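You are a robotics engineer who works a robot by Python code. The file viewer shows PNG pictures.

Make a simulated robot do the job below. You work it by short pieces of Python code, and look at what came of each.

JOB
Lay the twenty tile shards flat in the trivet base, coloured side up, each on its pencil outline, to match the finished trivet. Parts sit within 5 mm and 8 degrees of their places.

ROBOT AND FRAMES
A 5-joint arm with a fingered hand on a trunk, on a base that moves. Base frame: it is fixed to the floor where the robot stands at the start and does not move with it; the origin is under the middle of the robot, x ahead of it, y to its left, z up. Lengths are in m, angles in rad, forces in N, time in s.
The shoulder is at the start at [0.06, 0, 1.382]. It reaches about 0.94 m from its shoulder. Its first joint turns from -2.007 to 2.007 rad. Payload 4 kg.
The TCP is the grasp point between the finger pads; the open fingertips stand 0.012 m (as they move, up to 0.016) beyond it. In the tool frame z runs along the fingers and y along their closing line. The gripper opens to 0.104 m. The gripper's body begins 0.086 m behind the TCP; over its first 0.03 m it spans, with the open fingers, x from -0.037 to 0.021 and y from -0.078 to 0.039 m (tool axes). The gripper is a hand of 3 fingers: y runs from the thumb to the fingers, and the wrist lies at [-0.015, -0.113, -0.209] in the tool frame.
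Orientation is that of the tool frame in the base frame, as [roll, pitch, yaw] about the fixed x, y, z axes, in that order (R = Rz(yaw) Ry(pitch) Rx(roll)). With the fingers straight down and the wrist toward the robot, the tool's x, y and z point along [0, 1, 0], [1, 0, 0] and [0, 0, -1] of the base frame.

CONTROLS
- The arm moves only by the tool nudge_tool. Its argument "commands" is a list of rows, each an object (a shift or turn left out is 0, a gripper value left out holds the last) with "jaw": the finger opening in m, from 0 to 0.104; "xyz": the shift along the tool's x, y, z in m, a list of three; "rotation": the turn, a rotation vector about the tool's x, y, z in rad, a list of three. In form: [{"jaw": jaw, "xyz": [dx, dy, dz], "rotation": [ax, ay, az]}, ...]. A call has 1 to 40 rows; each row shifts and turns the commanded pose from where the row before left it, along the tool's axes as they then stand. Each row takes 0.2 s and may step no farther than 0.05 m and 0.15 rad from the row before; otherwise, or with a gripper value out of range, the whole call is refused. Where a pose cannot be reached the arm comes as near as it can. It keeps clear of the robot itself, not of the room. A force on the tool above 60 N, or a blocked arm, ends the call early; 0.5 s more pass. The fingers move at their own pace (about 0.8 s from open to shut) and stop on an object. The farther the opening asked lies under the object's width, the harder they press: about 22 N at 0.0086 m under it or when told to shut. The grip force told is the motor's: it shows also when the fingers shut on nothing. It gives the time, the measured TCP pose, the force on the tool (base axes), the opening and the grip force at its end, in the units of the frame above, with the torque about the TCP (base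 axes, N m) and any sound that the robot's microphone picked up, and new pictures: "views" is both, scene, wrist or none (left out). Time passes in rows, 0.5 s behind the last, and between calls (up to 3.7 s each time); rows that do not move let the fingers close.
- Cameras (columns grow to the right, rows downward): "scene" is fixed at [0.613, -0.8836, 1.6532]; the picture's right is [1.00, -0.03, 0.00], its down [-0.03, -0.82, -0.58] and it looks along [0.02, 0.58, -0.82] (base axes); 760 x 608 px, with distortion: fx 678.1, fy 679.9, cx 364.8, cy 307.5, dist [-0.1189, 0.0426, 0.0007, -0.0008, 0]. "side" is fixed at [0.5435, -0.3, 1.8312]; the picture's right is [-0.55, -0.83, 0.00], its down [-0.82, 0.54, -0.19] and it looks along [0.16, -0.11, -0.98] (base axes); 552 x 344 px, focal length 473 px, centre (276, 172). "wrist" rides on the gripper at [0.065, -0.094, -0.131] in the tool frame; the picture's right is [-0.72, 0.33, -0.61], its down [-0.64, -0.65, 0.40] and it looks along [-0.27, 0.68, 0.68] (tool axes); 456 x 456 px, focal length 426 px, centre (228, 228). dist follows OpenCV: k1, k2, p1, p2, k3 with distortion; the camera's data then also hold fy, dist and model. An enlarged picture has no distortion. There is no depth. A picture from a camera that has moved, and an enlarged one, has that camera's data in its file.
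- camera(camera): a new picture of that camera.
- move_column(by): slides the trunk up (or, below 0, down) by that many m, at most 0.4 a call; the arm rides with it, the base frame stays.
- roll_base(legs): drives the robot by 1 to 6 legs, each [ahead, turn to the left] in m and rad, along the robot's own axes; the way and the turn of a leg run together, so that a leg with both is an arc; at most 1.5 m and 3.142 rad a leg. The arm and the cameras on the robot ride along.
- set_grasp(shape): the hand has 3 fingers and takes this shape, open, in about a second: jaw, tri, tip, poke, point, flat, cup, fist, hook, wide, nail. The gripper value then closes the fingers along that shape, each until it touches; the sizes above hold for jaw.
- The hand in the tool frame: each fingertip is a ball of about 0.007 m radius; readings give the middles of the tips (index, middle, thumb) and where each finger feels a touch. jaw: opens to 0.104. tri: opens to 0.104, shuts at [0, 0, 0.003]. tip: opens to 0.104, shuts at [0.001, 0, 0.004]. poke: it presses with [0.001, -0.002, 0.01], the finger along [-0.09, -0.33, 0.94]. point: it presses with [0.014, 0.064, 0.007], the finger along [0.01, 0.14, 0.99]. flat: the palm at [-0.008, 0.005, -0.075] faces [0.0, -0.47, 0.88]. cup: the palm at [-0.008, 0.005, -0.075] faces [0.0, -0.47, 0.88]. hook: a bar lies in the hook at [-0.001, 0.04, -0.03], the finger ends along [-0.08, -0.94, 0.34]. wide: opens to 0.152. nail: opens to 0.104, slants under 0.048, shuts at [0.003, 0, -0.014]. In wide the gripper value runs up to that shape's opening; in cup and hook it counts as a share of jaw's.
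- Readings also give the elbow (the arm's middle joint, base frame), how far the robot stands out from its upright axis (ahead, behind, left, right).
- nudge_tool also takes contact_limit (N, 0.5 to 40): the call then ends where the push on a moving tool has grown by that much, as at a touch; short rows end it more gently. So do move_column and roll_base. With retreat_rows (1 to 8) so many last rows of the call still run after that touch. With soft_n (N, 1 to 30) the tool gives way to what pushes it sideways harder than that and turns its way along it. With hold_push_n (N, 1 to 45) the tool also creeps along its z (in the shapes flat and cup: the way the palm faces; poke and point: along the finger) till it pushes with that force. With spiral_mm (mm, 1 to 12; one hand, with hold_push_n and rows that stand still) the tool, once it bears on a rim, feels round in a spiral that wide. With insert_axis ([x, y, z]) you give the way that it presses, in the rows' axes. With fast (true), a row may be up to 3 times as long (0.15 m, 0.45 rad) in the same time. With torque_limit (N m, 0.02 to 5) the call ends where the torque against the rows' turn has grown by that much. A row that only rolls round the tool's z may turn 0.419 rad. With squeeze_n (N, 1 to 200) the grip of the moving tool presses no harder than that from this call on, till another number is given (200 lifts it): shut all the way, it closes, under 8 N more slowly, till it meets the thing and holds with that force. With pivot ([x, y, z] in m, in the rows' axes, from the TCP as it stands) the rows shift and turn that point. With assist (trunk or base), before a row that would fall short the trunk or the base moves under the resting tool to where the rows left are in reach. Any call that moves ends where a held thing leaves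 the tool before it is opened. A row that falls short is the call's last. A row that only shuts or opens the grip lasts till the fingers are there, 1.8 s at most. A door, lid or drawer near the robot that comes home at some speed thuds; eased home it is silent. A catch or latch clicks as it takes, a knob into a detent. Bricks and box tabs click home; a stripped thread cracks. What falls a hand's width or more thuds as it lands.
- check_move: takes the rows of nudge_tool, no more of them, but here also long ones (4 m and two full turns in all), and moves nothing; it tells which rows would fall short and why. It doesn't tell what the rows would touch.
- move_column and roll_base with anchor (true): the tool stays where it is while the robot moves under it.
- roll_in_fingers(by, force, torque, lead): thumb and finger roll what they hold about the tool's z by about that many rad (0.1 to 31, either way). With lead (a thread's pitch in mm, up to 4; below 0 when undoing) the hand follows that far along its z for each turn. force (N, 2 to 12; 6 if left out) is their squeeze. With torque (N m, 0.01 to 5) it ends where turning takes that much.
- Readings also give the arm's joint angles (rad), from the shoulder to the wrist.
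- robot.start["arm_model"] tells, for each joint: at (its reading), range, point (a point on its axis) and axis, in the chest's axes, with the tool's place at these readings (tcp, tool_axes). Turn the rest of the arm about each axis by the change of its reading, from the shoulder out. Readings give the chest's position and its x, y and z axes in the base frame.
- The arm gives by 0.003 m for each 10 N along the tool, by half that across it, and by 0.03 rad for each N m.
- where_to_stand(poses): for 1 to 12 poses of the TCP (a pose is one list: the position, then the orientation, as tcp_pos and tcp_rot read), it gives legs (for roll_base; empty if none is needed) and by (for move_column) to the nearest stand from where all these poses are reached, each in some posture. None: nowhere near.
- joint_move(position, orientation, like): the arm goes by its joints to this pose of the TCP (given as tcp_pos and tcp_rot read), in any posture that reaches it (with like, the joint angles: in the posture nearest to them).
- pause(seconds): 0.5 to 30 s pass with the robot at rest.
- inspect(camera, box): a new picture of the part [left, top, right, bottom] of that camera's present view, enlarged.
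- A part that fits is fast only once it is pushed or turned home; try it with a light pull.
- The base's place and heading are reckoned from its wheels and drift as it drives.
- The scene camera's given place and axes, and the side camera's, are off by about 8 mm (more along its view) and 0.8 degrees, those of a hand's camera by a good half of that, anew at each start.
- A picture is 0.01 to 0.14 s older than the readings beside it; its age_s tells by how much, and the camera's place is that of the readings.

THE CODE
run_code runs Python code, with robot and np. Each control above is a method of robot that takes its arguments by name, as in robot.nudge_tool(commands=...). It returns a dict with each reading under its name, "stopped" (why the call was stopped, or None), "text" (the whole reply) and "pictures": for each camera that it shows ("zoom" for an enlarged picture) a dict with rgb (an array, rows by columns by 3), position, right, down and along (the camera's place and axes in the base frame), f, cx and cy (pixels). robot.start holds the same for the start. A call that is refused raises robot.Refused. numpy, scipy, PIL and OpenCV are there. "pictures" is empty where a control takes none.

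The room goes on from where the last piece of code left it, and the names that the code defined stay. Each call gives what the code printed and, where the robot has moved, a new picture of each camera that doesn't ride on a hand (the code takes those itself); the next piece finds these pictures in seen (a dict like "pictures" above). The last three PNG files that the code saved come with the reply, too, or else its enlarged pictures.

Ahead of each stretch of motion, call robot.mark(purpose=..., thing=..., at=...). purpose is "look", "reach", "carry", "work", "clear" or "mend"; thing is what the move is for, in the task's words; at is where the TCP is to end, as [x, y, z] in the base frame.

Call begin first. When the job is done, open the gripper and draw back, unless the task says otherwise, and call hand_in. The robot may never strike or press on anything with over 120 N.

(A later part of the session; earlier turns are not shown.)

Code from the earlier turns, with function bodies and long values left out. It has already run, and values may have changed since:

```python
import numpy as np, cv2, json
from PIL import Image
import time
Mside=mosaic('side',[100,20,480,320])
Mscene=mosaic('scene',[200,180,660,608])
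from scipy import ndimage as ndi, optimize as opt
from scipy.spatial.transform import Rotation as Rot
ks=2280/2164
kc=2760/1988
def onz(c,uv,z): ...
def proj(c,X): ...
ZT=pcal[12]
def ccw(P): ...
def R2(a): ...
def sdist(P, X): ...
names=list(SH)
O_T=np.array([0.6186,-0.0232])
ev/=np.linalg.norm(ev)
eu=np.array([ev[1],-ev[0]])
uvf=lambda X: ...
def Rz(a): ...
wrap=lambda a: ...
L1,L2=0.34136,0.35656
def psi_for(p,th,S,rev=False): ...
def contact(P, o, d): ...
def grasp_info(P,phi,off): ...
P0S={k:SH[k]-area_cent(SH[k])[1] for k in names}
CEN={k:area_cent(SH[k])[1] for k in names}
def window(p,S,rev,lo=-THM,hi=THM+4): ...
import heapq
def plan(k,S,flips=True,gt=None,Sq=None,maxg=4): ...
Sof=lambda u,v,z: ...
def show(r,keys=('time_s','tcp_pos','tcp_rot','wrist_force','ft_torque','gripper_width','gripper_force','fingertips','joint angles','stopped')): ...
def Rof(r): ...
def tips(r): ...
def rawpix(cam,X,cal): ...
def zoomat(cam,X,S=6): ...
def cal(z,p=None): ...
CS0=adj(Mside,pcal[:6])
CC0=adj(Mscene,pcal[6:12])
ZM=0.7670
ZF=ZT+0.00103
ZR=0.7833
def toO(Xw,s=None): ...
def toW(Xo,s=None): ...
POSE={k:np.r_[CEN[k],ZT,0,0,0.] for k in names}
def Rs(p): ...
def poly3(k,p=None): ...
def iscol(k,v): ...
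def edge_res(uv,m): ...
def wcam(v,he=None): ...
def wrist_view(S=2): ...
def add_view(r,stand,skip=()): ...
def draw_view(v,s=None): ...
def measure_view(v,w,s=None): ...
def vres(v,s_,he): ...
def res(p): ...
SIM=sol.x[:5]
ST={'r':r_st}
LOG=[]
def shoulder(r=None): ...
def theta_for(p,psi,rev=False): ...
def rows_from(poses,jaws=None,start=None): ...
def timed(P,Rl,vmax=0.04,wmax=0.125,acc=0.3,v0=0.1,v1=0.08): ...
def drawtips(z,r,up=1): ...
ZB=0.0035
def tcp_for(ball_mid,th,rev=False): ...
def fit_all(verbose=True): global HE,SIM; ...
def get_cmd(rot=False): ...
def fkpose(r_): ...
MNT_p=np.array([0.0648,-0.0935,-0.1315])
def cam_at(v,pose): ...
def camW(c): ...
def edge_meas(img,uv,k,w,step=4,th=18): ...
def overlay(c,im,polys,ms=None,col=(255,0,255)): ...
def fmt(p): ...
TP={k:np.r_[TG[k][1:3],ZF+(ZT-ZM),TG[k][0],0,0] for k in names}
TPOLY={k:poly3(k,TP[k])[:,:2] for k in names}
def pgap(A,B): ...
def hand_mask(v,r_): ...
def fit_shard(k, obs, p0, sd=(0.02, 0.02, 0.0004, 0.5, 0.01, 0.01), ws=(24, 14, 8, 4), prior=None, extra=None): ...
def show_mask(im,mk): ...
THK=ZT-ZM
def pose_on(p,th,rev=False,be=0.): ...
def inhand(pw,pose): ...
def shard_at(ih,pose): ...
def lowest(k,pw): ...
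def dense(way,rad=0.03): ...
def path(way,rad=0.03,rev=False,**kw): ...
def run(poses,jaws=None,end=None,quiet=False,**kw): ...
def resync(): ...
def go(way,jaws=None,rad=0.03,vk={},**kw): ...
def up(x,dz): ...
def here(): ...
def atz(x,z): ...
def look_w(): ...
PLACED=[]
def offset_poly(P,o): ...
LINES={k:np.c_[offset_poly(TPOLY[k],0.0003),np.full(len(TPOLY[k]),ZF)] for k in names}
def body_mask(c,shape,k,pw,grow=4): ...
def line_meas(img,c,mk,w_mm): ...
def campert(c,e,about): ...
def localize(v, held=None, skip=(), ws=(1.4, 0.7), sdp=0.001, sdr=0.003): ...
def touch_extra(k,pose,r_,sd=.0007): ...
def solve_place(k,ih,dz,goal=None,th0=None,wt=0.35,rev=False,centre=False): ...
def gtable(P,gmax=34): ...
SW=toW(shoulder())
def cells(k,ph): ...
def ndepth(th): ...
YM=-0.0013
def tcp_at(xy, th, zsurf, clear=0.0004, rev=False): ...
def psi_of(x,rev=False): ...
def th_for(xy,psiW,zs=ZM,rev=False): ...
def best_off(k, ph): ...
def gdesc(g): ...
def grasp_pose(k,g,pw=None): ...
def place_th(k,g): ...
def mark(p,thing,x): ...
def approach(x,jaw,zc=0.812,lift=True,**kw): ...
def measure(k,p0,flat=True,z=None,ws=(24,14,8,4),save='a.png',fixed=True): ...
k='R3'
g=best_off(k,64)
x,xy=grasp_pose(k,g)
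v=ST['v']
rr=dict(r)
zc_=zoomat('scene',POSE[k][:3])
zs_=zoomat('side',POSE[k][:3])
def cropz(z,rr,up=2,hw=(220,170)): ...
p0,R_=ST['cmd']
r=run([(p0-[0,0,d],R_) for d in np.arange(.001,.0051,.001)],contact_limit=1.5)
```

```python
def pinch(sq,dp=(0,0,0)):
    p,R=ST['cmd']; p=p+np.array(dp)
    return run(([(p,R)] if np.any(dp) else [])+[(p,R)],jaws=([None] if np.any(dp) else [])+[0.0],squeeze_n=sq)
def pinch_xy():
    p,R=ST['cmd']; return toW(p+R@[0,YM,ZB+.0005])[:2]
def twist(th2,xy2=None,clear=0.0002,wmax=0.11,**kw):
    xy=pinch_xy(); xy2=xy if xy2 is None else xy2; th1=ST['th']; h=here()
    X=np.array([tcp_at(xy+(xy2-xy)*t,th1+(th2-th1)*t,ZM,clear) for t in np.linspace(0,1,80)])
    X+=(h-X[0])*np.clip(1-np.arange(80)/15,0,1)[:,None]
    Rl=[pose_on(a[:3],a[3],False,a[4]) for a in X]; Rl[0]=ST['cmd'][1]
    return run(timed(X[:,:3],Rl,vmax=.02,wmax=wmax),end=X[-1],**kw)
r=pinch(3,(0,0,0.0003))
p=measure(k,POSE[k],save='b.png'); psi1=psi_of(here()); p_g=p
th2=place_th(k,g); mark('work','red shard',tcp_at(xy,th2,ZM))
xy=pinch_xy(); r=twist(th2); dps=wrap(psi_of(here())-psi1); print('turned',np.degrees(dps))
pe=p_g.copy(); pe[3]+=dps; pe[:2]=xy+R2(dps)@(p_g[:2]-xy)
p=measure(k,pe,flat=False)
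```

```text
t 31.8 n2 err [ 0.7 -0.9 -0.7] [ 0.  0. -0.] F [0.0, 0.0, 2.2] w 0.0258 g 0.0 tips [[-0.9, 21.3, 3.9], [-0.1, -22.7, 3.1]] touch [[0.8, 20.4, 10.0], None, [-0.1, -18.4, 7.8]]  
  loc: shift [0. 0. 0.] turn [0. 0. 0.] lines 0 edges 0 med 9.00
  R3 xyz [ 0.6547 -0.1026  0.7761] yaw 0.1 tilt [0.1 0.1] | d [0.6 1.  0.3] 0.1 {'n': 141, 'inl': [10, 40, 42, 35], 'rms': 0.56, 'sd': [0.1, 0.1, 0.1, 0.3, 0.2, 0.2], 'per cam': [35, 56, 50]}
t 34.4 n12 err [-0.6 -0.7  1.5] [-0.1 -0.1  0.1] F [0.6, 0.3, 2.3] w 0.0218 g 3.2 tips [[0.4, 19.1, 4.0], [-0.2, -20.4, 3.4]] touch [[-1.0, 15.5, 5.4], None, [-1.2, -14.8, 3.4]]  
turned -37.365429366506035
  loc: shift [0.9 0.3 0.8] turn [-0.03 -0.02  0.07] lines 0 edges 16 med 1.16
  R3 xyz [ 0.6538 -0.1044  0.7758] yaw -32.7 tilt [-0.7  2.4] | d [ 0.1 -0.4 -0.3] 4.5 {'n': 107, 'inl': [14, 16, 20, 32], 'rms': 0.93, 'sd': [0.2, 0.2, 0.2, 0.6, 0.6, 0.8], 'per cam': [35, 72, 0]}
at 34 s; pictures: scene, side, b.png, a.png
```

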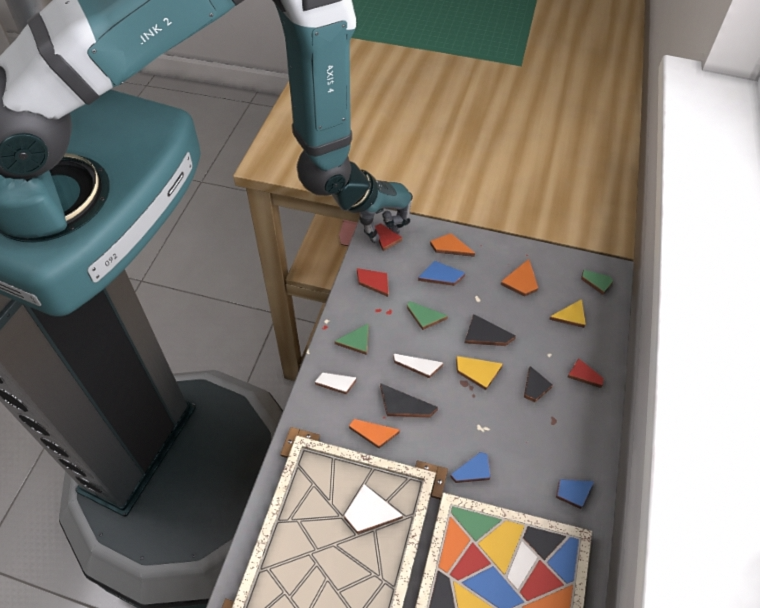

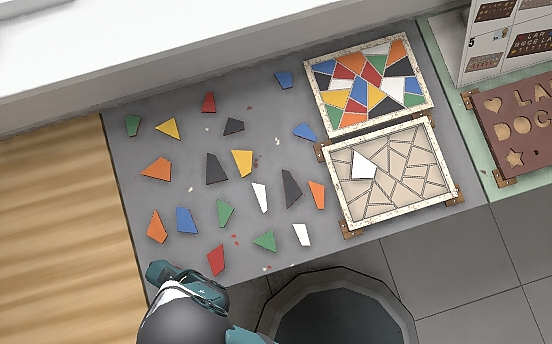

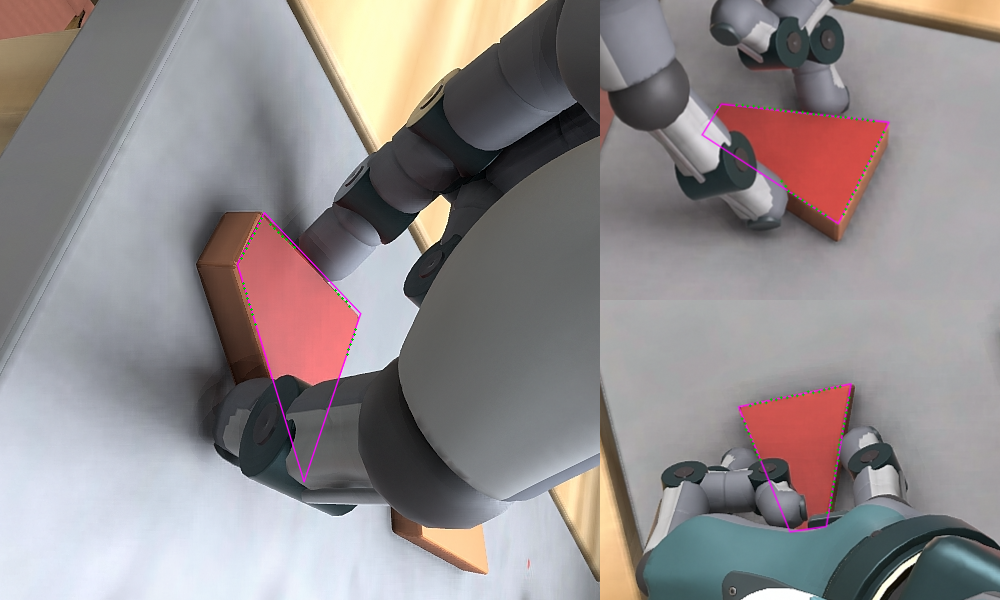

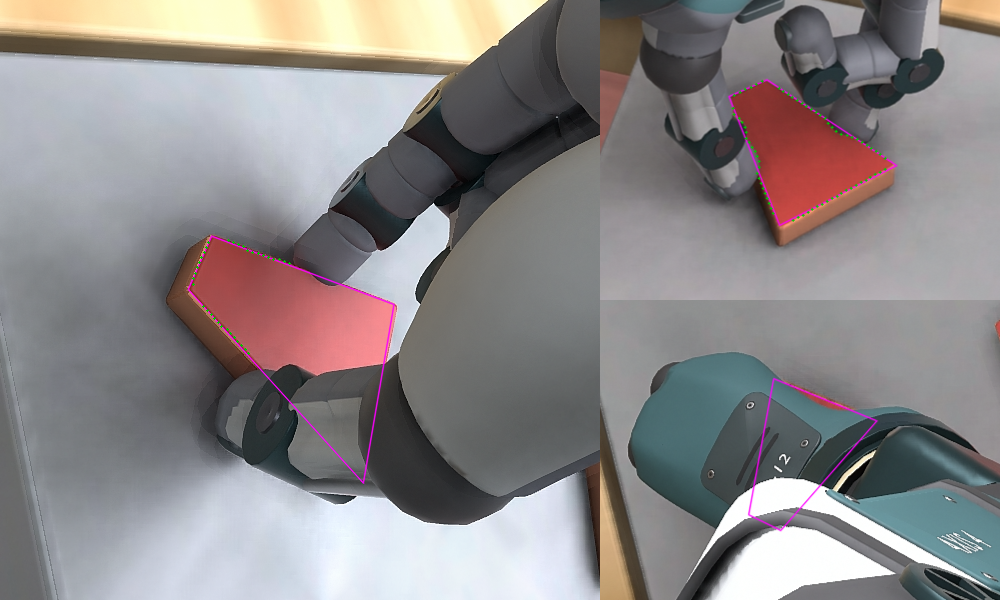

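```python
def ridge_pts(img,c,a,b,w_mm=1.2):
    g=img; l=np.linalg.norm(b-a); d=(b-a)/l; n=np.array([d[1],-d[0],0]); m_=min(.004,l*.3); ts=np.linspace(m_,l-m_,max(3,int(l/.0015))); ss=np.arange(-w_mm-1,w_mm+1.01,.05)*1e-3; out=[]
    for t in ts:
        X=a+t*d+ss[:,None]*n; row=proj(c,X)
        if row.min()<1 or row[:,0].max()>g.shape[1]-2 or row[:,1].max()>g.shape[0]-2: continue
        pr=ndi.gaussian_filter1d(ndi.map_coordinates(g,[row[:,1],row[:,0]],order=1),7); j=20+np.argmin(pr[20:-20])
        if j<=20 or j>=len(pr)-21 or pr[j]>.75*min(pr[:j].max(),pr[j:].max()): continue
        out.append((t,ss[j]))
    return out
gS=Mside['rgb'].astype(np.float32).mean(-1); gC=Mscene['rgb'].astype(np.float32).mean(-1)
LP={}
for k_ in names:
    L=LINES[k_].copy()
    for it in range(2):
        E=[]; info=[]
        for i in range(len(L)):
            a,b=L[i],L[(i+1)%len(L)]; l=np.linalg.norm(b-a); d=(b-a)/l; n=np.array([d[1],-d[0],0])
            o1=ridge_pts(gS,CS0,a,b); o2=ridge_pts(gC,CC0,a,b); o=np.array(o1+o2)
            if len(o)<3: kk=[0,0]; info.append(None)
            else:
                if l>.015 and np.ptp(o[:,0])>.4*l:
                    kk=np.polyfit(o[:,0],o[:,1],1); ok=abs(o[:,1]-np.polyval(kk,o[:,0]))<.0003; kk=np.polyfit(o[ok,0],o[ok,1],1)
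                else: kk=[0,np.median(o[:,1])]
                info.append(len(o))
            E.append(((a+kk[1]*n)[:2],(d+kk[0]*n)[:2]))
        Q=[]
        for i in range(len(L)):
            (p_,d),(q_,e_)=E[i-1],E[i]; t=np.linalg.solve(np.array([d,-e_]).T,q_-p_); Q.append(p_+t[0]*d)
        L=np.c_[np.array(Q),np.full(len(Q),ZF)]
    LP[k_]=L
    P=TPOLY[k_]; mids=(P+np.roll(P,-1,0))/2; d=np.roll(L[:,:2],-1,0)-L[:,:2]; n=np.c_[d[:,1],-d[:,0]]/np.linalg.norm(d,axis=1)[:,None]
    print(k_,info,'old edge minus line, mm',np.round(((mids-L[:,:2])*n).sum(1)*1e3,2))
print(np.round(sorted(g_*1e3 for i,a in enumerate(names) for b in names[:i] for g_ in [pgap(LP[a][:,:2],LP[b][:,:2])] if g_<.005),1))
```

```text
G1 [58, 20, 58, 40, 14] old edge minus line, mm [-0.53 -0.57 -0.15 -0.23 -0.37]
Y1 [76, 68, 90] old edge minus line, mm [-0.51 -0.47 -0.49]
R1 [31, 53, 16, 64] old edge minus line, mm [-0.15 -0.1  -0.62 -0.11]
K1 [34, 12, 31, 36] old edge minus line, mm [-0.64 -0.61 -0.71 -0.72]
W1 [66, 36, 84, 88] old edge minus line, mm [-0.42 -0.55 -0.5  -0.67]
B1 [32, 46, 56, 62] old edge minus line, mm [-0.35 -0.45 -0.43 -0.56]
B2 [12, 61, 7, 41, 44] old edge minus line, mm [-0.82 -0.56 -0.85 -0.6  -0.57]
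Y2 [16, 33, 54, 65] old edge minus line, mm [-0.61 -0.44 -0.59 -0.46]
O1 [58, 34, 84, 96] old edge minus line, mm [-0.31 -0.58 -0.36 -0.3 ]
K2 [70, 84, 28, 100] old edge minus line, mm [-0.79 -0.6  -0.7  -0.67]
W2 [16, 76, 42, 102] old edge minus line, mm [-0.75 -0.34 -0.48 -0.51]
K3 [68, 82, 22, 124] old edge minus line, mm [-0.52 -0.25 -0.69 -0.81]
O2 [16, 53, 26, 54] old edge minus line, mm [-0.65 -0.23 -0.31 -0.59]
O3 [54, 28, 90, 80] old edge minus line, mm [-0.58 -0.28 -0.42 -0.37]
B3 [62, 80, 38, 74] old edge minus line, mm [-0.62 -0.88 -0.63 -0.7 ]
G2 [6, 32, 31, 45] old edge minus line, mm [-0.52 -0.69 -0.6  -0.62]
G3 [72, 72, 84] old edge minus line, mm [-0.68 -0.54 -0.58]
W3 [26, 66, 19, 55] old edge minus line, mm [-0.47 -0.34 -0.32 -0.34]
R2 [38, 72, 58, 68] old edge minus line, mm [-0.72 -0.48 -0.47 -0.41]
R3 [18, 68, 56, 66] old edge minus line, mm [-0.77 -0.24 -0.28 -0.32]
[1.8 2.5 2.7 2.7 2.7 2.8 2.8 2.8 2.8 2.8 2.9 2.9 2.9 2.9 2.9 2.9 2.9 2.9
 3.  3.  3.  3.  3.  3.  3.  3.  3.1 3.1 3.1 3.1 3.1 3.1 3.1 3.1 3.2 3.2
 3.2 3.2 3.2 3.2 3.2 3.3 3.3 3.3 3.4]
at 34 s; pictures: none, as the robot has not moved
```

```python
def iscol(k,v):
    v=np.asarray(v,np.float32); hsv=cv2.cvtColor((v.reshape(-1,1,3)/255).clip(0,1),cv2.COLOR_RGB2HSV).reshape(v.shape); h,s_,b=hsv[...,0],hsv[...,1],hsv[...,2]
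    c=k[0]
    if c=='R': return ((h<11)|(h>342))&(s_*b>.16)&(s_>.2)
    if c=='O': return (h>12)&(h<40)&(s_>.27)&(b>.42)
    if c=='Y': return (h>36)&(h<66)&(s_>.25)&(b>.4)
    if c=='G': return (h>95)&(h<162)&(s_>.14)&(b>.2)
    if c=='B': return (h>200)&(h<232)&(s_>.22)&(b>.25)
    if c=='W': return (s_<.11)&(b>.6)
    if c=='K': return (s_<.28)&(b<.62)&(b>.08)
for k_ in names:
    LINES[k_]=LP[k_]; TPOLY[k_]=offset_poly(LP[k_][:,:2],-0.00055); P0S[k_]=(TPOLY[k_]-TP[k_][:2])@R2(TP[k_][3])
POSE0={}
for k_ in names:
    p0=np.r_[CEN[k_],ZT,0,0,0]
    pp,ms,inf=fit_shard(k_,[(CS0,Mside['rgb'],None),(CC0,Mscene['rgb'],None)],p0,sd=(.01,.01,1e-5,.3,1e-4,1e-4),ws=(6,4)); POSE0[k_]=pp
    print(k_,np.round((pp-p0)[:2]*1e3,2),'%.2f'%np.degrees(pp[3]),inf['n'],inf['inl'],inf['rms'])
    if k_ not in PLACED: POSE[k_]=pp.copy()
p=measure(k,p,flat=False)
```

```text
G1 [-0.09 -0.3 ] 0.09 102 [18, 12, 40, 25, 4] 0.87
Y1 [-0.03 -0.02] -0.04 164 [58, 45, 61] 0.8
R1 [-0.06 -0.12] -0.25 144 [28, 43, 5, 32] 1.34
K1 [-0.08  0.34] -0.20 147 [48, 17, 36, 46] 0.44
W1 [-0.11 -0.01] -0.12 212 [51, 29, 61, 71] 0.81
B1 [ 0.   -0.13] -0.06 158 [11, 40, 43, 50] 0.92
B2 [-0.07  0.07] -0.00 165 [8, 58, 11, 52, 34] 0.99
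Y2 [-0.06  0.02] 0.03 199 [23, 52, 49, 74] 0.97
O1 [-0.13  0.06] -0.17 184 [36, 21, 55, 63] 1.15
K2 [-0.14  0.  ] 0.23 206 [47, 64, 19, 76] 0.59
W2 [ 0.14 -0.09] 0.08 178 [10, 60, 29, 79] 0.88
K3 [-0.22 -0.21] 0.31 230 [50, 66, 16, 97] 0.67
O2 [-0.05 -0.21] -0.11 181 [12, 47, 41, 73] 0.92
O3 [ 0.06 -0.06] -0.17 176 [38, 15, 65, 55] 0.82
B3 [ 0.07 -0.  ] 0.01 181 [38, 60, 26, 54] 0.69
G2 [-0.01 -0.02] 0.03 164 [7, 45, 45, 67] 0.69
G3 [ 0.17 -0.08] -0.07 167 [55, 49, 53] 0.69
W3 [ 0.12 -0.06] 0.13 151 [18, 52, 27, 54] 1.18
R2 [ 0.27 -0.02] -0.59 165 [11, 47, 37, 50] 0.92
R3 [-0.09 -0.22] -0.31 141 [9, 44, 33, 38] 1.3
  loc: shift [0.8 0.1 0.9] turn [-0.04 -0.02  0.05] lines 0 edges 16 med 0.89
  R3 xyz [ 0.6538 -0.1049  0.776 ] yaw -33.1 tilt [ 0.  -0.1] | d [ 0.  -0.5  0.2] -0.3 {'n': 122, 'inl': [14, 21, 28, 38], 'rms': 0.89, 'sd': [0.2, 0.1, 0.2, 0.4, 0.6, 0.6], 'per cam': [50, 72, 0]}
at 34 s; pictures: a.png
```

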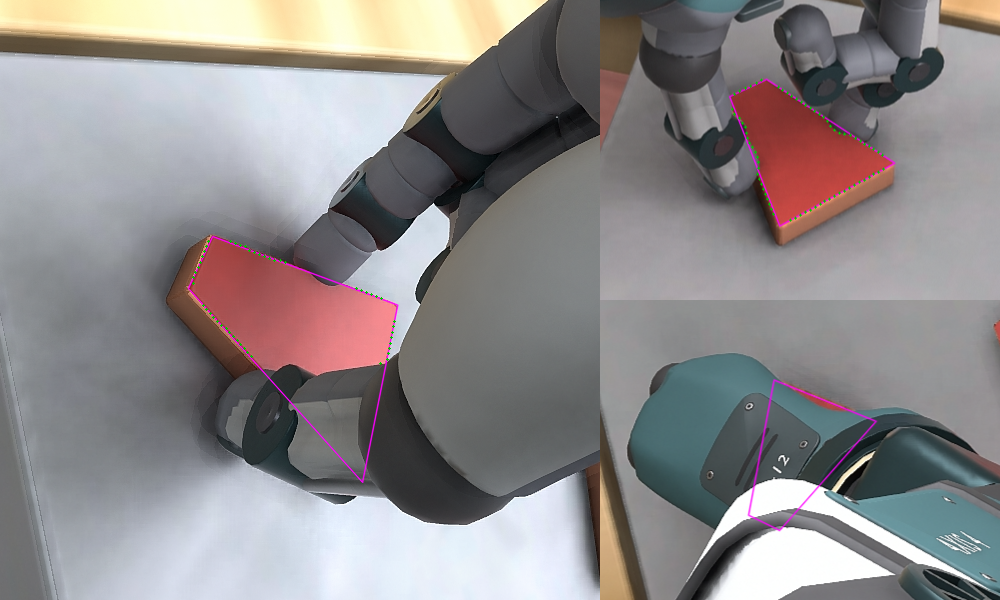

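```python
def need_th(k,pw):
    xy=pinch_xy(); rel=pw[3]-psi_of(here()); mid=(xy-pw[:2])@R2(pw[3])
    return th_for(TP[k][:2]+R2(TP[k][3])@mid,TP[k][3]-rel,ZF)
def carry(k,pw,sq=5,hover=0.013,thx=None,zc=0.815,vmax=0.04):
    # roll the rest of the way on the mat, lift, and go over the outline
    th2=need_th(k,pw) if thx is None else thx; h=here(); xy=pinch_xy(); pw=pw.copy(); way=[]
    if abs(th2-h[3])>np.radians(1.2):
        h2=tcp_at(xy,th2,ZM); h2[2]=h[2]+ndepth(th2)-ndepth(h[3]); dps=wrap(psi_of(h2)-psi_of(h))
        pw[:2]=xy+R2(dps)@(pw[:2]-xy); pw[3]+=dps; ih=inhand(pw,(h2[:3],pose_on(h2[:3],h2[3]))); 
        pre=path([h2],wmax=.08,v0=.3,v1=.3)
    else: h2=h; ih=inhand(pw,ST['cmd']); pre=[]
    x,s_=solve_place(k,ih,hover,th0=h2[3]); print('  extra roll %.1f, place th %.1f'%(np.degrees(h2[3]-h[3]),np.degrees(x[3])),fmt(s_))
    keep=dict(ST)
    if pre: ST['cmd']=pre[-1]; ST['th'],ST['be']=h2[3],h2[4]
    ps=path([atz(h2,zc),atz(x,zc+.004),x],vmax=vmax); ST.update(keep)
    mark('carry',THING[k],up(x,-hover)); r=run(pre+ps,end=x,squeeze_n=sq); ST['ih']=ih
    return measure(k,shard_at(ih,ST['cmd']),flat=False)
THING={k:{'R':'red','O':'orange','Y':'yellow','G':'green','B':'blue','W':'white','K':'black'}[k[0]]+' tile shard' for k in names}
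p[2]=ZT; p[4:]=0
p=carry(k,p); print(fmt(TP[k]))
```

```text
extra roll 3.0, place th 3.8 xyz [ 0.5196 -0.6643  0.7986] yaw -118.3 tilt [-0.  0.]
t 39.4 n23 err [0.  0.7 0.8] [ 0.1  0.1 -0. ] F [-0.7, 0.4, -0.1] w 0.0216 g 2.4 tips [[-0.5, 18.5, 3.2], [-1.5, -21.5, 3.3]] touch [[-2.2, 14.1, 4.8], None, [-2.2, -15.5, 4.3]]  
  loc: shift [-0.3 -1.2 -0. ] turn [0.05 0.04 0.1 ] lines 428 edges 0 med 0.03
  R3 xyz [ 0.5182 -0.6653  0.7966] yaw -120.2 tilt [ 3.5 -8.7] | d [-1.3 -1.  -1.9] -1.9 {'n': 79, 'inl': [15, 24, 8, 29], 'rms': 0.67, 'sd': [0.1, 0.4, 0.5, 0.5, 0.7, 0.8], 'per cam': [50, 1, 28]}
xyz [ 0.5196 -0.6643  0.7856] yaw -118.3 tilt [0. 0.]
at 39 s; pictures: scene, side, a.png
```

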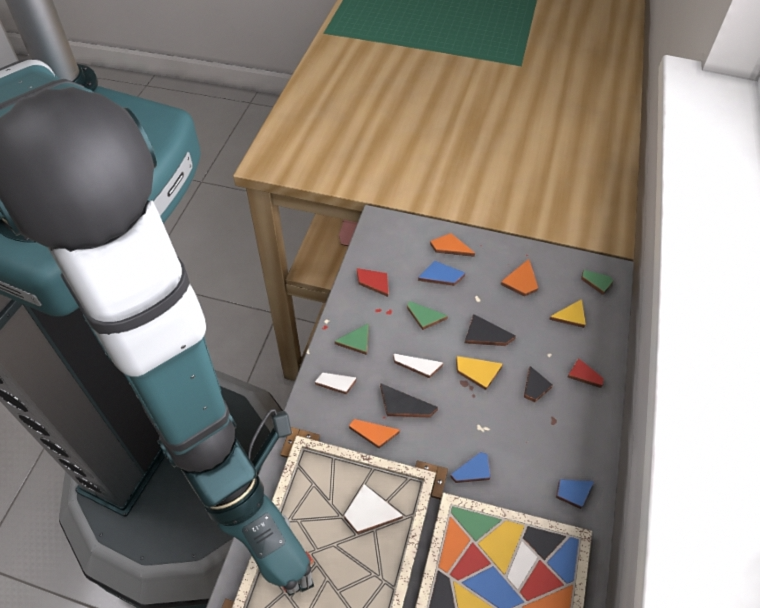

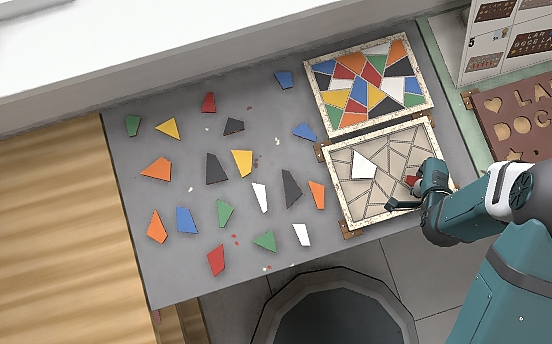

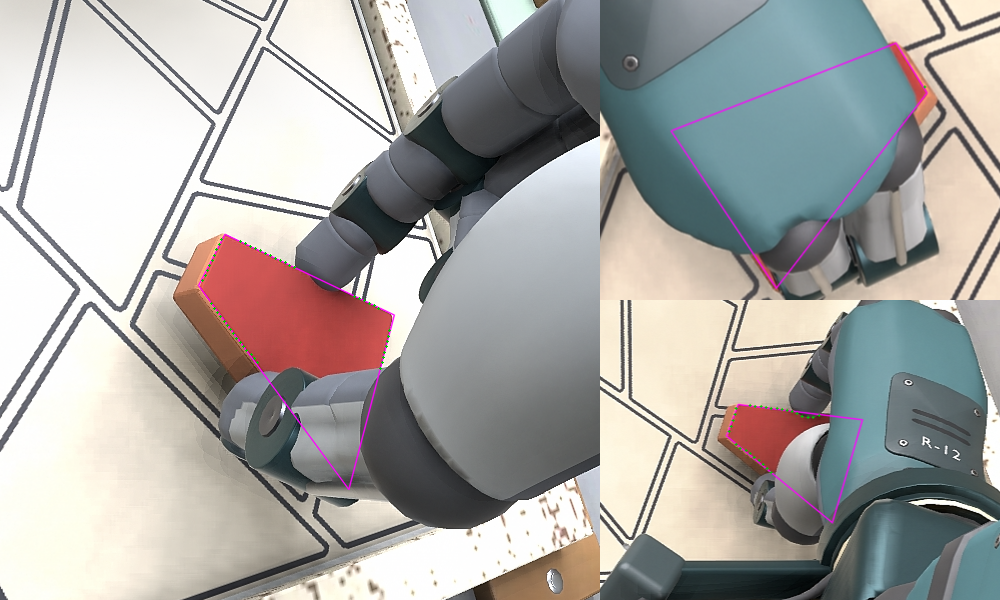

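```python
def ndepth(th,gap=None):
    gap=ST.get('gap',.04) if gap is None else gap
    return (0.0116+0.028*max(0,0.056-gap))*np.cos(th)+0.005*abs(np.sin(th))
def pinch_line():
    ft=np.array(ST['r']['fingertips']); return np.array([0.,(ft[0,1]+ft[2,1])/2,0.0045])+[(ft[0,0]+ft[2,0])/2,0,0]
def levelled(pw):
    # the pose that the shard takes when it swings level about the pinch line
    p,R=ST['cmd']; o=toW(p+R@pinch_line()); ax=Rz(-SIM[3])@R[:,1]; Rw=Rs(pw)
    a=opt.minimize_scalar(lambda a:-(Rot.from_rotvec(ax*a).as_matrix()@Rw)[2,2],bounds=(-1,1),method='bounded').x; Q=Rot.from_rotvec(ax*a).as_matrix()
    return shard_at((R.T@(toO(o+Q@(pw[:3]-o))-p),R.T@Rz(SIM[3])@Q@Rw),(p,R)),a
def place_target(k,pw,goal=None,dz=0.0003,zobs=None,nail=0.0003):
    goal=TP[k] if goal is None else goal
    pl,a=levelled(pw); xy=pinch_xy(); mid=(xy-pl[:2])@R2(pl[3]); rel=pl[3]-psi_of(here())
    xy2=goal[:2]+R2(goal[3])@mid; th=th_for(xy2,goal[3]-rel,ZF); x=tcp_at(xy2,th,ZF if zobs is None else zobs,nail)
    ez=ST['v']['e'][2]; z_nail=x[2]-ez
    hp=lambda t:.0045*np.cos(t)
    z_sh=here()[2]-(pl[2]-goal[2]-dz)+hp(th)-hp(ST['th']); x[2]=max(z_nail,z_sh)
    print('  swing %.1f deg, th %.1f -> %.1f, shift'%(np.degrees(a),np.degrees(ST['th']),np.degrees(th)),np.round((x-here())[:3]*1e3,1),'bottom over floor at release %.1f mm'%((x[2]-z_sh+dz)*1e3))
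    return x
def set_down(k,pw,extra_open=0.007,**kw):
    x=place_target(k,pw,**kw); h=here(); m=x.copy(); m[2]=x[2]+.55*(h[2]-x[2])
    ps=path([m,x] if np.linalg.norm((x-h)[:2])>.0008 or abs(x[3]-h[3])>.02 else [x],rad=.004,vmax=0.006,wmax=.06,v0=.4,v1=.3)
    mark('carry',THING[k],x); r=run(ps,end=x)
    ft=np.array(r['fingertips']); gap=ft[0,1]-ft[2,1]-.0115
    mark('clear',THING[k],x); r=run([ST['cmd']],jaws=[gap+extra_open])
    p=measure(k,TP[k]); 
    return p
def accept(k,p):
    POSE[k]=np.r_[p[:2],TP[k][2],p[3],0,0]
    if k not in PLACED: PLACED.append(k)
    print(k,'placed, off',np.round((p-TP[k])[:2]*1e3,1),'mm %.1f deg'%np.degrees(wrap(p[3]-TP[k][3])),len(PLACED))
ST['gap']=.029
p=set_down(k,p); accept(k,p)
```

```text
swing -9.2 deg, th 3.8 -> 2.7, shift [  1.4   1.2 -11.4] bottom over floor at release 0.3 mm
t 40.3 n4 err [-0.8 -0.1  1. ] [ 0.2  0.2 -0. ] F [-0.3, -0.1, -0.1] w 0.0213 g 2.8 tips [[-0.5, 18.5, 3.2], [-1.5, -21.5, 3.3]] touch [[-1.9, 13.6, 3.6], None, [-2.6, -15.5, 3.8]]  
t 41.6 n1 err [-1.  -0.   0.9] [ 0.2  0.2 -0. ] F [0.0, 0.0, -0.6] w 0.0349 g 0.1 tips [[0.7, 26.4, 3.9], [-0.5, -26.4, 3.2]]   {'mean force': [-0.04, 0.05, 0.06]}
  loc: shift [-0.6 -0.7  0.6] turn [0.1  0.02 0.04] lines 422 edges 7 med 0.04
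  R3 xyz [ 0.5188 -0.6641  0.7857] yaw -118.1 tilt [-0.1  0. ] | d [-0.8  0.2  0.1] 0.2 {'n': 99, 'inl': [13, 22, 12, 45], 'rms': 0.68, 'sd': [0.1, 0.2, 0.2, 0.4, 0.2, 0.2], 'per cam': [67, 5, 27]}
R3 placed, off [-0.8  0.2] mm 0.2 deg 2
at 42 s; pictures: scene, side, a.png
```

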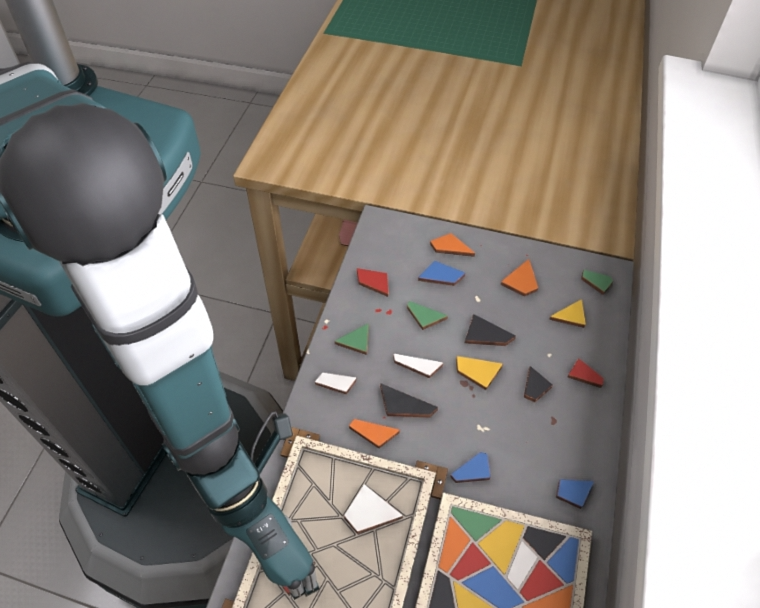

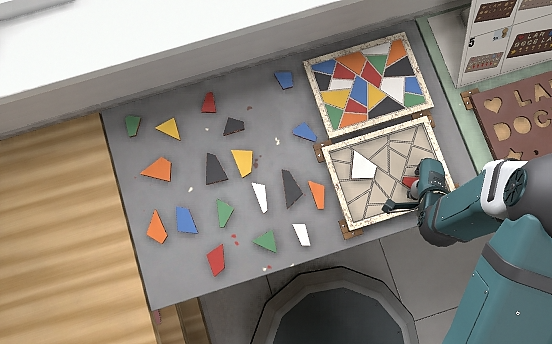

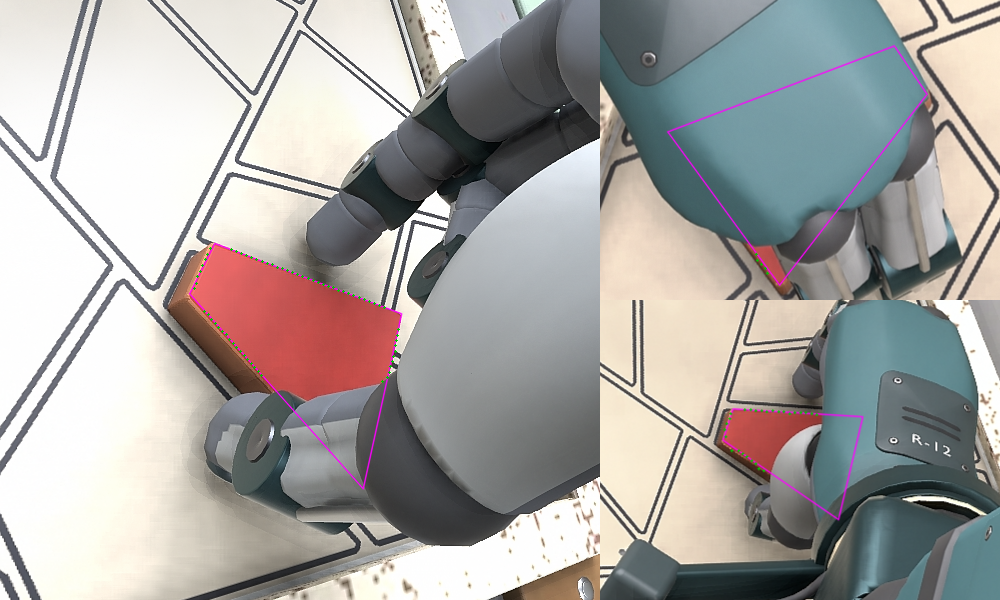

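```python
P0T={k_:offset_poly(P0S[k_],0.0003) for k_ in names}
def gcost(g): 
    gd=np.degrees(g['g']); return (gd/27)**2*.5+max(0,gd-28)*.12+(g['com']/0.005)**2*.25+max(0,0.007-g['mar'])/0.003*.4
def gtable(P,gmax=38.6):
    T={}
    for ph in range(0,180,2):
        best=None
        for off in np.arange(-0.010,0.0101,0.001):
            g=grasp_info(P,np.radians(ph),off)
            if g is None or g['mar']<0.004 or g['g']>np.radians(gmax): continue
            g['cost']=gcost(g)
            if best is None or g['cost']<best['cost']: best=g
        if best: T[ph]=best
    return T
GT={k_:gtable(P0T[k_]) for k_ in names}
UV=lambda u,v:O_T+u*eu+v*ev
SPOTS={'L':UV(0.08,0.07),'M':UV(0.27,0.08),'R':UV(0.40,0.09),'F':UV(0.36,0.36)}
def reach_ok(p,th,S,rev,mar=0.008):
    psi,w=psi_for(p,th,S,rev); h=np.hypot(*(w-S)[:2]); dz=w[2]-S[2]; D=np.hypot(h,dz)
    return 0.279<D<L1+L2-mar
from functools import lru_cache
@lru_cache(None)
def win(xy,S,z,lo=-44,hi=44): return window(np.r_[xy,z],np.array(S),0,lo,hi)
def plan2(k,stands,maxg=4,rho0=None,spots=None,final_ok=None):
    gt=GT[k]; locs={'own':POSE[k][:2],**(SPOTS if spots is None else spots)}; r0=int(round(np.degrees(POSE[k][3])/2))*2
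    D=int(round(np.degrees(TP[k][3])/2))*2
    W={(s_,l):win(tuple(np.round(xy,3)),tuple(np.round(S,3)),ZT+.003) for s_,S in enumerate(stands) for l,xy in locs.items()}
    V={s_:win(tuple(np.round(TP[k][:2],3)),tuple(np.round(S,3)),ZT+.015,-36,36) for s_,S in enumerate(stands)}
    dist=lambda a,b:np.linalg.norm(a-b)
    pq=[(0,-s_,(s_,'own',r0%360),[]) for s_ in range(len(stands))]; heapq.heapify(pq); done=set(); cnt=0
    while pq:
        c,_,stt,path_=heapq.heappop(pq)
        if stt is None: return c,path_
        if stt in done or len(path_)>=maxg: continue
        done.add(stt); s_,l,rho=stt; nb={}
        if s_+1<len(stands) and path_: nb[(s_+1,l,rho)]=(c+.8,None)
        for ph,g in gt.items():
            for sg in(0,180):
                a=(ph+sg+rho)%360
                if a not in W[s_,l]: continue
                ta=W[s_,l][a]; c1=c+1+g['cost']+.2*(ta/.7)**6
                e=(ph+sg+D)%360
                if e in V[s_] and (final_ok is None or final_ok(ph+sg)):
                    tb=V[s_][e]; c3=c1+abs(tb-ta)*(.15+g['cost']*.3)+.25*(tb/.6)**2+g['cost']*.8+dist(locs[l],TP[k][:2])
                    if None not in nb or nb[None][0]>c3: nb[None]=(c3,(s_,l,ph+sg,round(np.degrees(g['g'])),round(np.degrees(ta)),round(np.degrees(tb)),'P'))
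                for l2 in locs:
                    cm=0 if l2==l else .3+g['cost']*.5+dist(locs[l],locs[l2])
                    for b,tb in W[s_,l2].items():
                        c2=c1+cm+abs(tb-ta)*(.15+g['cost']*.3)+.2*(tb/.7)**6; key=(s_,l2,(rho+b-a)%360)
                        if key not in done and (key not in nb or nb[key][0]>c2): nb[key]=(c2,(s_,l,ph+sg,round(np.degrees(g['g'])),round(np.degrees(ta)),round(np.degrees(tb)),l2,key[2]))
        for key,(c2,st_) in nb.items():
            cnt+=1; heapq.heappush(pq,(c2,cnt,key,path_+([st_] if st_ else [])))
    return 99,[]
t0=time.time()
for k_ in names:
    if k_ in PLACED: continue
    c,pt=plan2(k_,[SW]); print(k_,'here %.1f'%c,pt)
    for u2 in(0.78,0.9):
        c2_,pt=plan2(k_,[SW,Sof(u2,-.26,1.2)])
        if c2_<c-.05: print('     u2',u2,'%.1f'%c2_,pt)
print(time.time()-t0)
```

```text
G1 here 2.5 [(0, 'own', 52, 21, -41, 3, 'P')]
Y1 here 99.0 []
     u2 0.78 6.2 [(0, 'own', 328, 28, 30, -38, 'F', 60), (1, 'F', 276, 24, 37, -18, 'P')]
     u2 0.9 7.2 [(0, 'own', 328, 28, 30, -43, 'M', 80), (1, 'M', 280, 29, 42, -12, 'P')]
R1 here 3.9 [(0, 'own', 322, 10, 27, -40, 'own', 76), (0, 'own', 236, 16, 40, 2, 'P')]
K1 here 4.1 [(0, 'own', 322, 23, 24, -40, 'own', 74), (0, 'own', 236, 16, 39, -18, 'P')]
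B1 here 1.3 [(0, 'own', 334, 8, 3, 5, 'P')]
B2 here 2.5 [(0, 'own', 292, 19, 44, -22, 'P')]
Y2 here 3.9 [(0, 'own', 344, 27, 2, -41, 'own', 48), (0, 'own', 256, 14, 40, -9, 'P')]
     u2 0.9 2.9 [(1, 'own', 346, 24, 40, -33, 'P')]
O1 here 4.4 [(0, 'own', 32, 27, -16, 40, 'own', 296), (0, 'own', 120, 13, -44, 24, 'P')]
K2 here 4.5 [(0, 'own', 332, 27, 23, 44, 'own', 344), (0, 'own', 62, 26, -42, -8, 'P')]
     u2 0.78 2.1 [(1, 'own', 70, 15, -36, 26, 'P')]
W2 here 4.0 [(0, 'own', 338, 28, 11, -39, 'own', 60), (0, 'own', 252, 12, 38, -15, 'P')]
K3 here 4.0 [(0, 'own', 342, 28, 2, 40, 'own', 320), (0, 'own', 70, 19, -40, -22, 'P')]
     u2 0.78 2.1 [(1, 'own', 70, 19, -41, 11, 'P')]
     u2 0.9 1.8 [(1, 'own', 74, 13, -37, 17, 'P')]
O2 here 3.9 [(0, 'own', 332, 27, 4, 38, 'own', 324), (0, 'own', 60, 17, -42, -11, 'P')]
     u2 0.78 1.7 [(1, 'own', 64, 12, -35, 18, 'P')]
     u2 0.9 1.8 [(1, 'own', 64, 12, -26, 31, 'P')]
O3 here 2.4 [(0, 'own', 20, 24, 0, -10, 'P')]
B3 here 4.0 [(0, 'own', 60, 23, -42, 36, 'own', 274), (0, 'own', 142, 9, -36, 11, 'P')]
G2 here 4.2 [(0, 'own', 46, 19, -34, 19, 'own', 294), (0, 'own', 90, 26, -13, 22, 'P')]
G3 here 7.7 [(0, 'own', 32, 37, -24, 19, 'own', 302), (0, 'own', 94, 27, -28, 19, 'own', 240), (0, 'own', 148, 28, -20, 12, 'P')]
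W3 here 4.4 [(0, 'own', 344, 25, 2, 29, 'M', 342), (0, 'M', 66, 18, -43, -8, 'P')]
     u2 0.78 1.7 [(1, 'own', 74, 5, -34, 26, 'P')]
     u2 0.9 2.3 [(1, 'own', 82, 17, -36, 35, 'P')]
R2 here 2.6 [(0, 'own', 64, 16, -44, 35, 'P')]
532.3231217861176
at 42 s; pictures: none, as the robot has not moved
```

```python
for (pp,RR),r_ in LOG[1:5]:
    b=np.array(r_['robot x, y, heading']); hd=np.array([np.cos(b[2]),np.sin(b[2])]); print(r_['gripper_width'],r_['fingertips'][0],r_['fingertips'][1],'out %.4f'%(r_['stands out'][0]-(pp[:2]-b[:2])@hd))
for k_ in('B1','G1','R1','Y1','K1'): print(k_,uvf(POSE[k_][:2]),np.round(uvf(poly3(k_))[:,1].max(),3))
print('wall foot',uvf(onz(CS0,np.array([(8,520),(500,378),(1000,232),(1500,86)])*ks,ZM)), uvf(onz(CC0,np.array([(1896,348),(1868,800),(1830,1330)])*kc,ZM)))
allp=np.vstack([LP[k_][:,:2] for k_ in names]); (cx_,cy_),(w_,h_),an=cv2.minAreaRect((allp*1000).astype(np.float32)); print(cx_,cy_,w_,h_,an)
BOX=ccw(cv2.boxPoints(((cx_,cy_),(w_,h_),an)).astype(float)/1000)
vis=overlay(CC0,Mscene['rgb'],[np.c_[offset_poly(BOX,o),np.full(4,ZR)] for o in(.002,)]+[np.c_[offset_poly(BOX,.0155),np.full(4,ZR)]])
vis2=overlay(CS0,Mside['rgb'],[np.c_[offset_poly(BOX,o),np.full(4,ZR)] for o in(.002,)]+[np.c_[offset_poly(BOX,.0155),np.full(4,ZR)]])
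Image.fromarray(np.hstack([vis[1500:1800,520:820],vis[1700:2000,1200:1500],vis2[540:840,1780:2080],vis2[900:1200,1950:2250]])).save('a.png')
```

```text
0.065 [0.0001, 0.0385, 0.0041] [-0.009, -0.0045, -0.047] out 0.0581
0.0656 [0.0001, 0.0385, 0.0041] [-0.009, -0.0045, -0.047] out 0.0581
0.043 [0.0004, 0.0276, 0.0034] [-0.0089, -0.0038, -0.0507] out 0.0527
0.0413 [0.0004, 0.0276, 0.0034] [-0.0091, -0.0028, -0.057] out 0.0503
B1 [[0.43710002 0.42111208]] 0.445
G1 [[0.06374602 0.41970496]] 0.444
R1 [[0.24866818 0.4162155 ]] 0.444
Y1 [[0.14427997 0.38476712]] 0.407
K1 [[0.28798557 0.34671318]] 0.37
wall foot [[-1.06147791e-04  4.76641792e-01]
 [ 2.11436247e-01  4.76077720e-01]
 [ 4.31446569e-01  4.76225287e-01]
 [ 6.56524555e-01  4.76376254e-01]] [[-0.00156706  0.47765748]
 [ 0.20998978  0.47917363]
 [ 0.4085662   0.47905475]]
574.661376953125 -631.6298217773438 227.7489471435547 167.65228271484375 73.21137237548828
at 42 s; pictures: a.png
```

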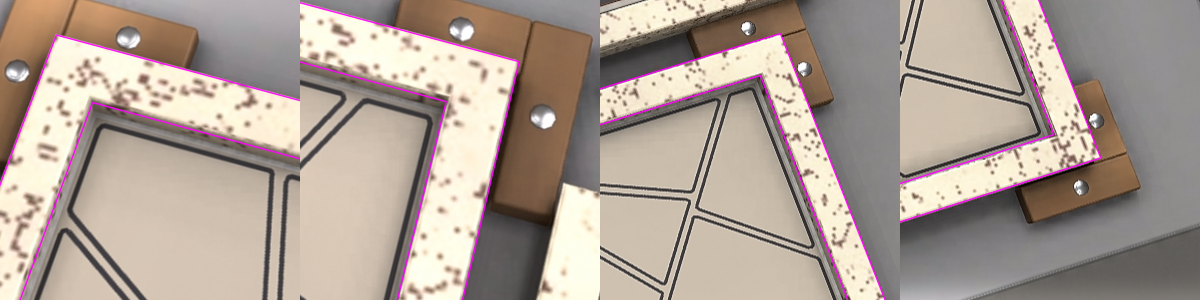

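```python
RIM=offset_poly(BOX,0.0017)
def tip_points(ft,gap):
    # the lowest parts of index and thumb in the tool frame
    out=[]; dn=(0.0116+0.028*max(0,0.056-gap))
    for t,sg,rad in((ft[0],1,.0072),(ft[2],-1,.0078)):
        a=np.linspace(0,2*np.pi,12,endpoint=False); P=[t+rad*np.array([0,0,1.])]
        for el in np.radians([60,30,0]): P+=list(t+rad*np.c_[np.cos(el)*np.cos(a),np.cos(el)*np.sin(a),np.full(12,np.sin(el))])
        for h in(.004,.008): P+=list(t+[0,sg*h*.3,-h]+rad*np.c_[np.cos(a),np.sin(a),np.zeros(12)])
        for sx in(-.005,0,.005): P+=[np.array([t[0]+sx,t[1]+sg*.004,dn]),np.array([t[0]+sx,t[1]+sg*.0065,dn-.005]),np.array([t[0]+sx,t[1]+sg*.009,dn-.01])]
        out.append(np.array(P))
    return out
def height_at(xy,skip,grow=.001):
    h=np.full(len(xy),ZF); h[sdist(RIM,xy)>-grow]=ZR
    for j in PLACED:
        if j!=skip: h[sdist(poly3(j)[:,:2],xy)<grow+.0005]=ZF+THK
    return h
def lift_needed(k,x,ft,gap,opening=.0045):
    R=pose_on(x[:3],x[3],False,x[4]); need=[]
    for P,sg in zip(tip_points(np.array(ft),gap),(1,-1)):
        Q=toW(x[:3]+np.vstack([P,P+[0,sg*opening/2,0],P+[0,sg*opening,0]])@R.T); h=height_at(Q[:,:2],k); need.append((h+(h>ZF)*.0006-Q[:,2]).max())
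    return np.array(need)
def place_target(k,pw,goal=None,dz=0.0003):
    goal=TP[k] if goal is None else goal
    pl,a=levelled(pw); xy=pinch_xy(); mid=(xy-pl[:2])@R2(pl[3]); rel=pl[3]-psi_of(here())
    xy2=goal[:2]+R2(goal[3])@mid; th=th_for(xy2,goal[3]-rel,ZF); x=tcp_at(xy2,th,ZF,0)
    need=lift_needed(k,x,ST['r']['fingertips'],ST['gap']); z_nail=x[2]+need.max()+.0002-ST['v']['e'][2]
    hp=lambda t:.0045*np.cos(t)
    z_sh=here()[2]-(pl[2]-goal[2]-dz)+hp(th)-hp(ST['th']); x[2]=max(z_nail,z_sh); ST['fall']=x[2]-z_sh+dz
    print('  swing %.1f deg, th %.1f -> %.1f, shift'%(np.degrees(a),np.degrees(ST['th']),np.degrees(th)),np.round((x-here())[:3]*1e3,1),'tips need',np.round(need*1e3,1),'bottom over floor at release %.1f mm'%(ST['fall']*1e3))
    return x
def best_off(k,ph,bias=True):
    best=None
    for off in np.arange(-0.010,0.0101,0.00025):
        g=grasp_info(P0T[k],np.radians(ph),off)
        if g is None or g['mar']<0.003: continue
        g['cost']=gcost(g)
        if best is None or g['cost']<best['cost']: best=g
    if best and bias:
        # wedges creep: start a little toward the wide end
        d=np.array([-np.sin(best['phi']),np.cos(best['phi'])]); wedge=(best['n'][0]+best['n'][1])@d
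        g=grasp_info(P0T[k],best['phi'],best['off']-wedge*0.0010)
        if g: g['cost']=best['cost']; best=g
    return best
def pick(k,ph,sq=4,spare=0.013,shift=0.,lift=True,zc=0.812,close=True,x=None):
    g=best_off(k,ph); ST['gap']=g['w']; ST['g']=g
    x,xy=grasp_pose(k,g); x[:2]+=shift*pose_on(x[:3],x[3])[:2,1]
    print(k,gdesc(g),'th %.1f place th %.1f'%(np.degrees(x[3]),np.degrees(place_th(k,g)) if abs(wrap(g['phi']+TP[k][3]-psi_of(tcp_at(TP[k][:2],0,ZF))))<.85 else np.nan))
    mark('reach',THING[k],x); r=approach(x,g['w']+spare,zc=zc,lift=lift)
    if r['stopped']: return None
    v=look_w(); localize(v,None,ws=(2.5,1.2,.8),sdp=.001); ST['v']=v
    e=v['e'][:3].copy(); e[:2]=np.clip(e[:2],-.002,.002); e[2]=np.clip(e[2],-.0012,.0012)
    if not close: return e
    r=pinch(sq,-e*.8 if np.linalg.norm(e)>.0005 else (0,0,0))
    p0=POSE[k].copy(); p0[:2]+=shift*pose_on(x[:3],x[3])[:2,1]
    return measure(k,p0)
def carry(k,pw,sq=7,hover=0.016,thx=None,zc=0.818,vmax=0.04,goal=None):
    th2=need_th(k,pw) if thx is None else thx; h=here(); xy=pinch_xy(); pw=pw.copy(); way=[]
    if abs(th2-h[3])>np.radians(2.0):
        h2=tcp_at(xy,th2,ZM); h2[2]=h[2]+ndepth(th2)-ndepth(h[3]); dps=wrap(psi_of(h2)-psi_of(h))
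        pw[:2]=xy+R2(dps)@(pw[:2]-xy); pw[3]+=dps; ih=inhand(pw,(h2[:3],pose_on(h2[:3],h2[3]))); 
        pre=path([h2],wmax=.08,v0=.3,v1=.3)
    else: h2=h; ih=inhand(pw,ST['cmd']); pre=[]
    x,s_=solve_place(k,ih,hover,th0=h2[3],goal=goal,centre=True,wt=.2); x[4]=0; print('  extra roll %.1f, place th %.1f'%(np.degrees(h2[3]-h[3]),np.degrees(x[3])),fmt(s_))
    keep=dict(ST)
    if pre: ST['cmd']=pre[-1]; ST['th'],ST['be']=h2[3],h2[4]
    ps=pre+path([atz(h2,zc),atz(x,zc+.006),x],vmax=vmax); ST.update(keep)
    mark('carry',THING[k],up(x,-hover)); r=run(ps,[0.0]+[None]*(len(ps)-1),end=x,squeeze_n=sq); ST['ih']=ih
    return measure(k,shard_at(ih,ST['cmd']),flat=False)
k='B1'
p=pick(k,331,sq=6,spare=0.011,shift=-0.0035)
```

```text
B1 g 10 com 0.7 mar 6.8 w 39.3 th 5.5 place th 6.2
t 45.1 n15 err [-0.2  0.6  0.7] [0.1 0.1 0.1] F [-0.2, 0.8, -0.5] w 0.0472 g 0.0 tips [[0.4, 31.9, 3.9], [-0.3, -32.9, 3.2]]   
  loc: shift [-0.1 -0.6  0. ] turn [ 0.01  0.01 -0.  ] lines 0 edges 33 med 0.24
t 46.5 n2 err [-0.5  0.3 -0.3] [0.1 0.1 0.1] F [0.4, -1.2, 1.0] w 0.0354 g 5.9 tips [[0.3, 23.9, 4.1], [0.3, -26.4, 2.8]] touch [[0.3, 20.0, 3.5], None, [1.0, -20.2, 2.8]]  
  loc: shift [0. 0. 0.] turn [0. 0. 0.] lines 0 edges 0 med 9.00
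  B1 xyz [ 0.8925 -0.5615  0.7753] yaw -0.8 tilt [-0.1 -0.1] | d [ 1.2  0.7 -0.4] -0.7 {'n': 127, 'inl': [3, 38, 27, 50], 'rms': 0.96, 'sd': [0.2, 0.1, 0.1, 0.4, 0.2, 0.2], 'per cam': [62, 40, 25]}
at 46 s; pictures: scene, side, a.png
```

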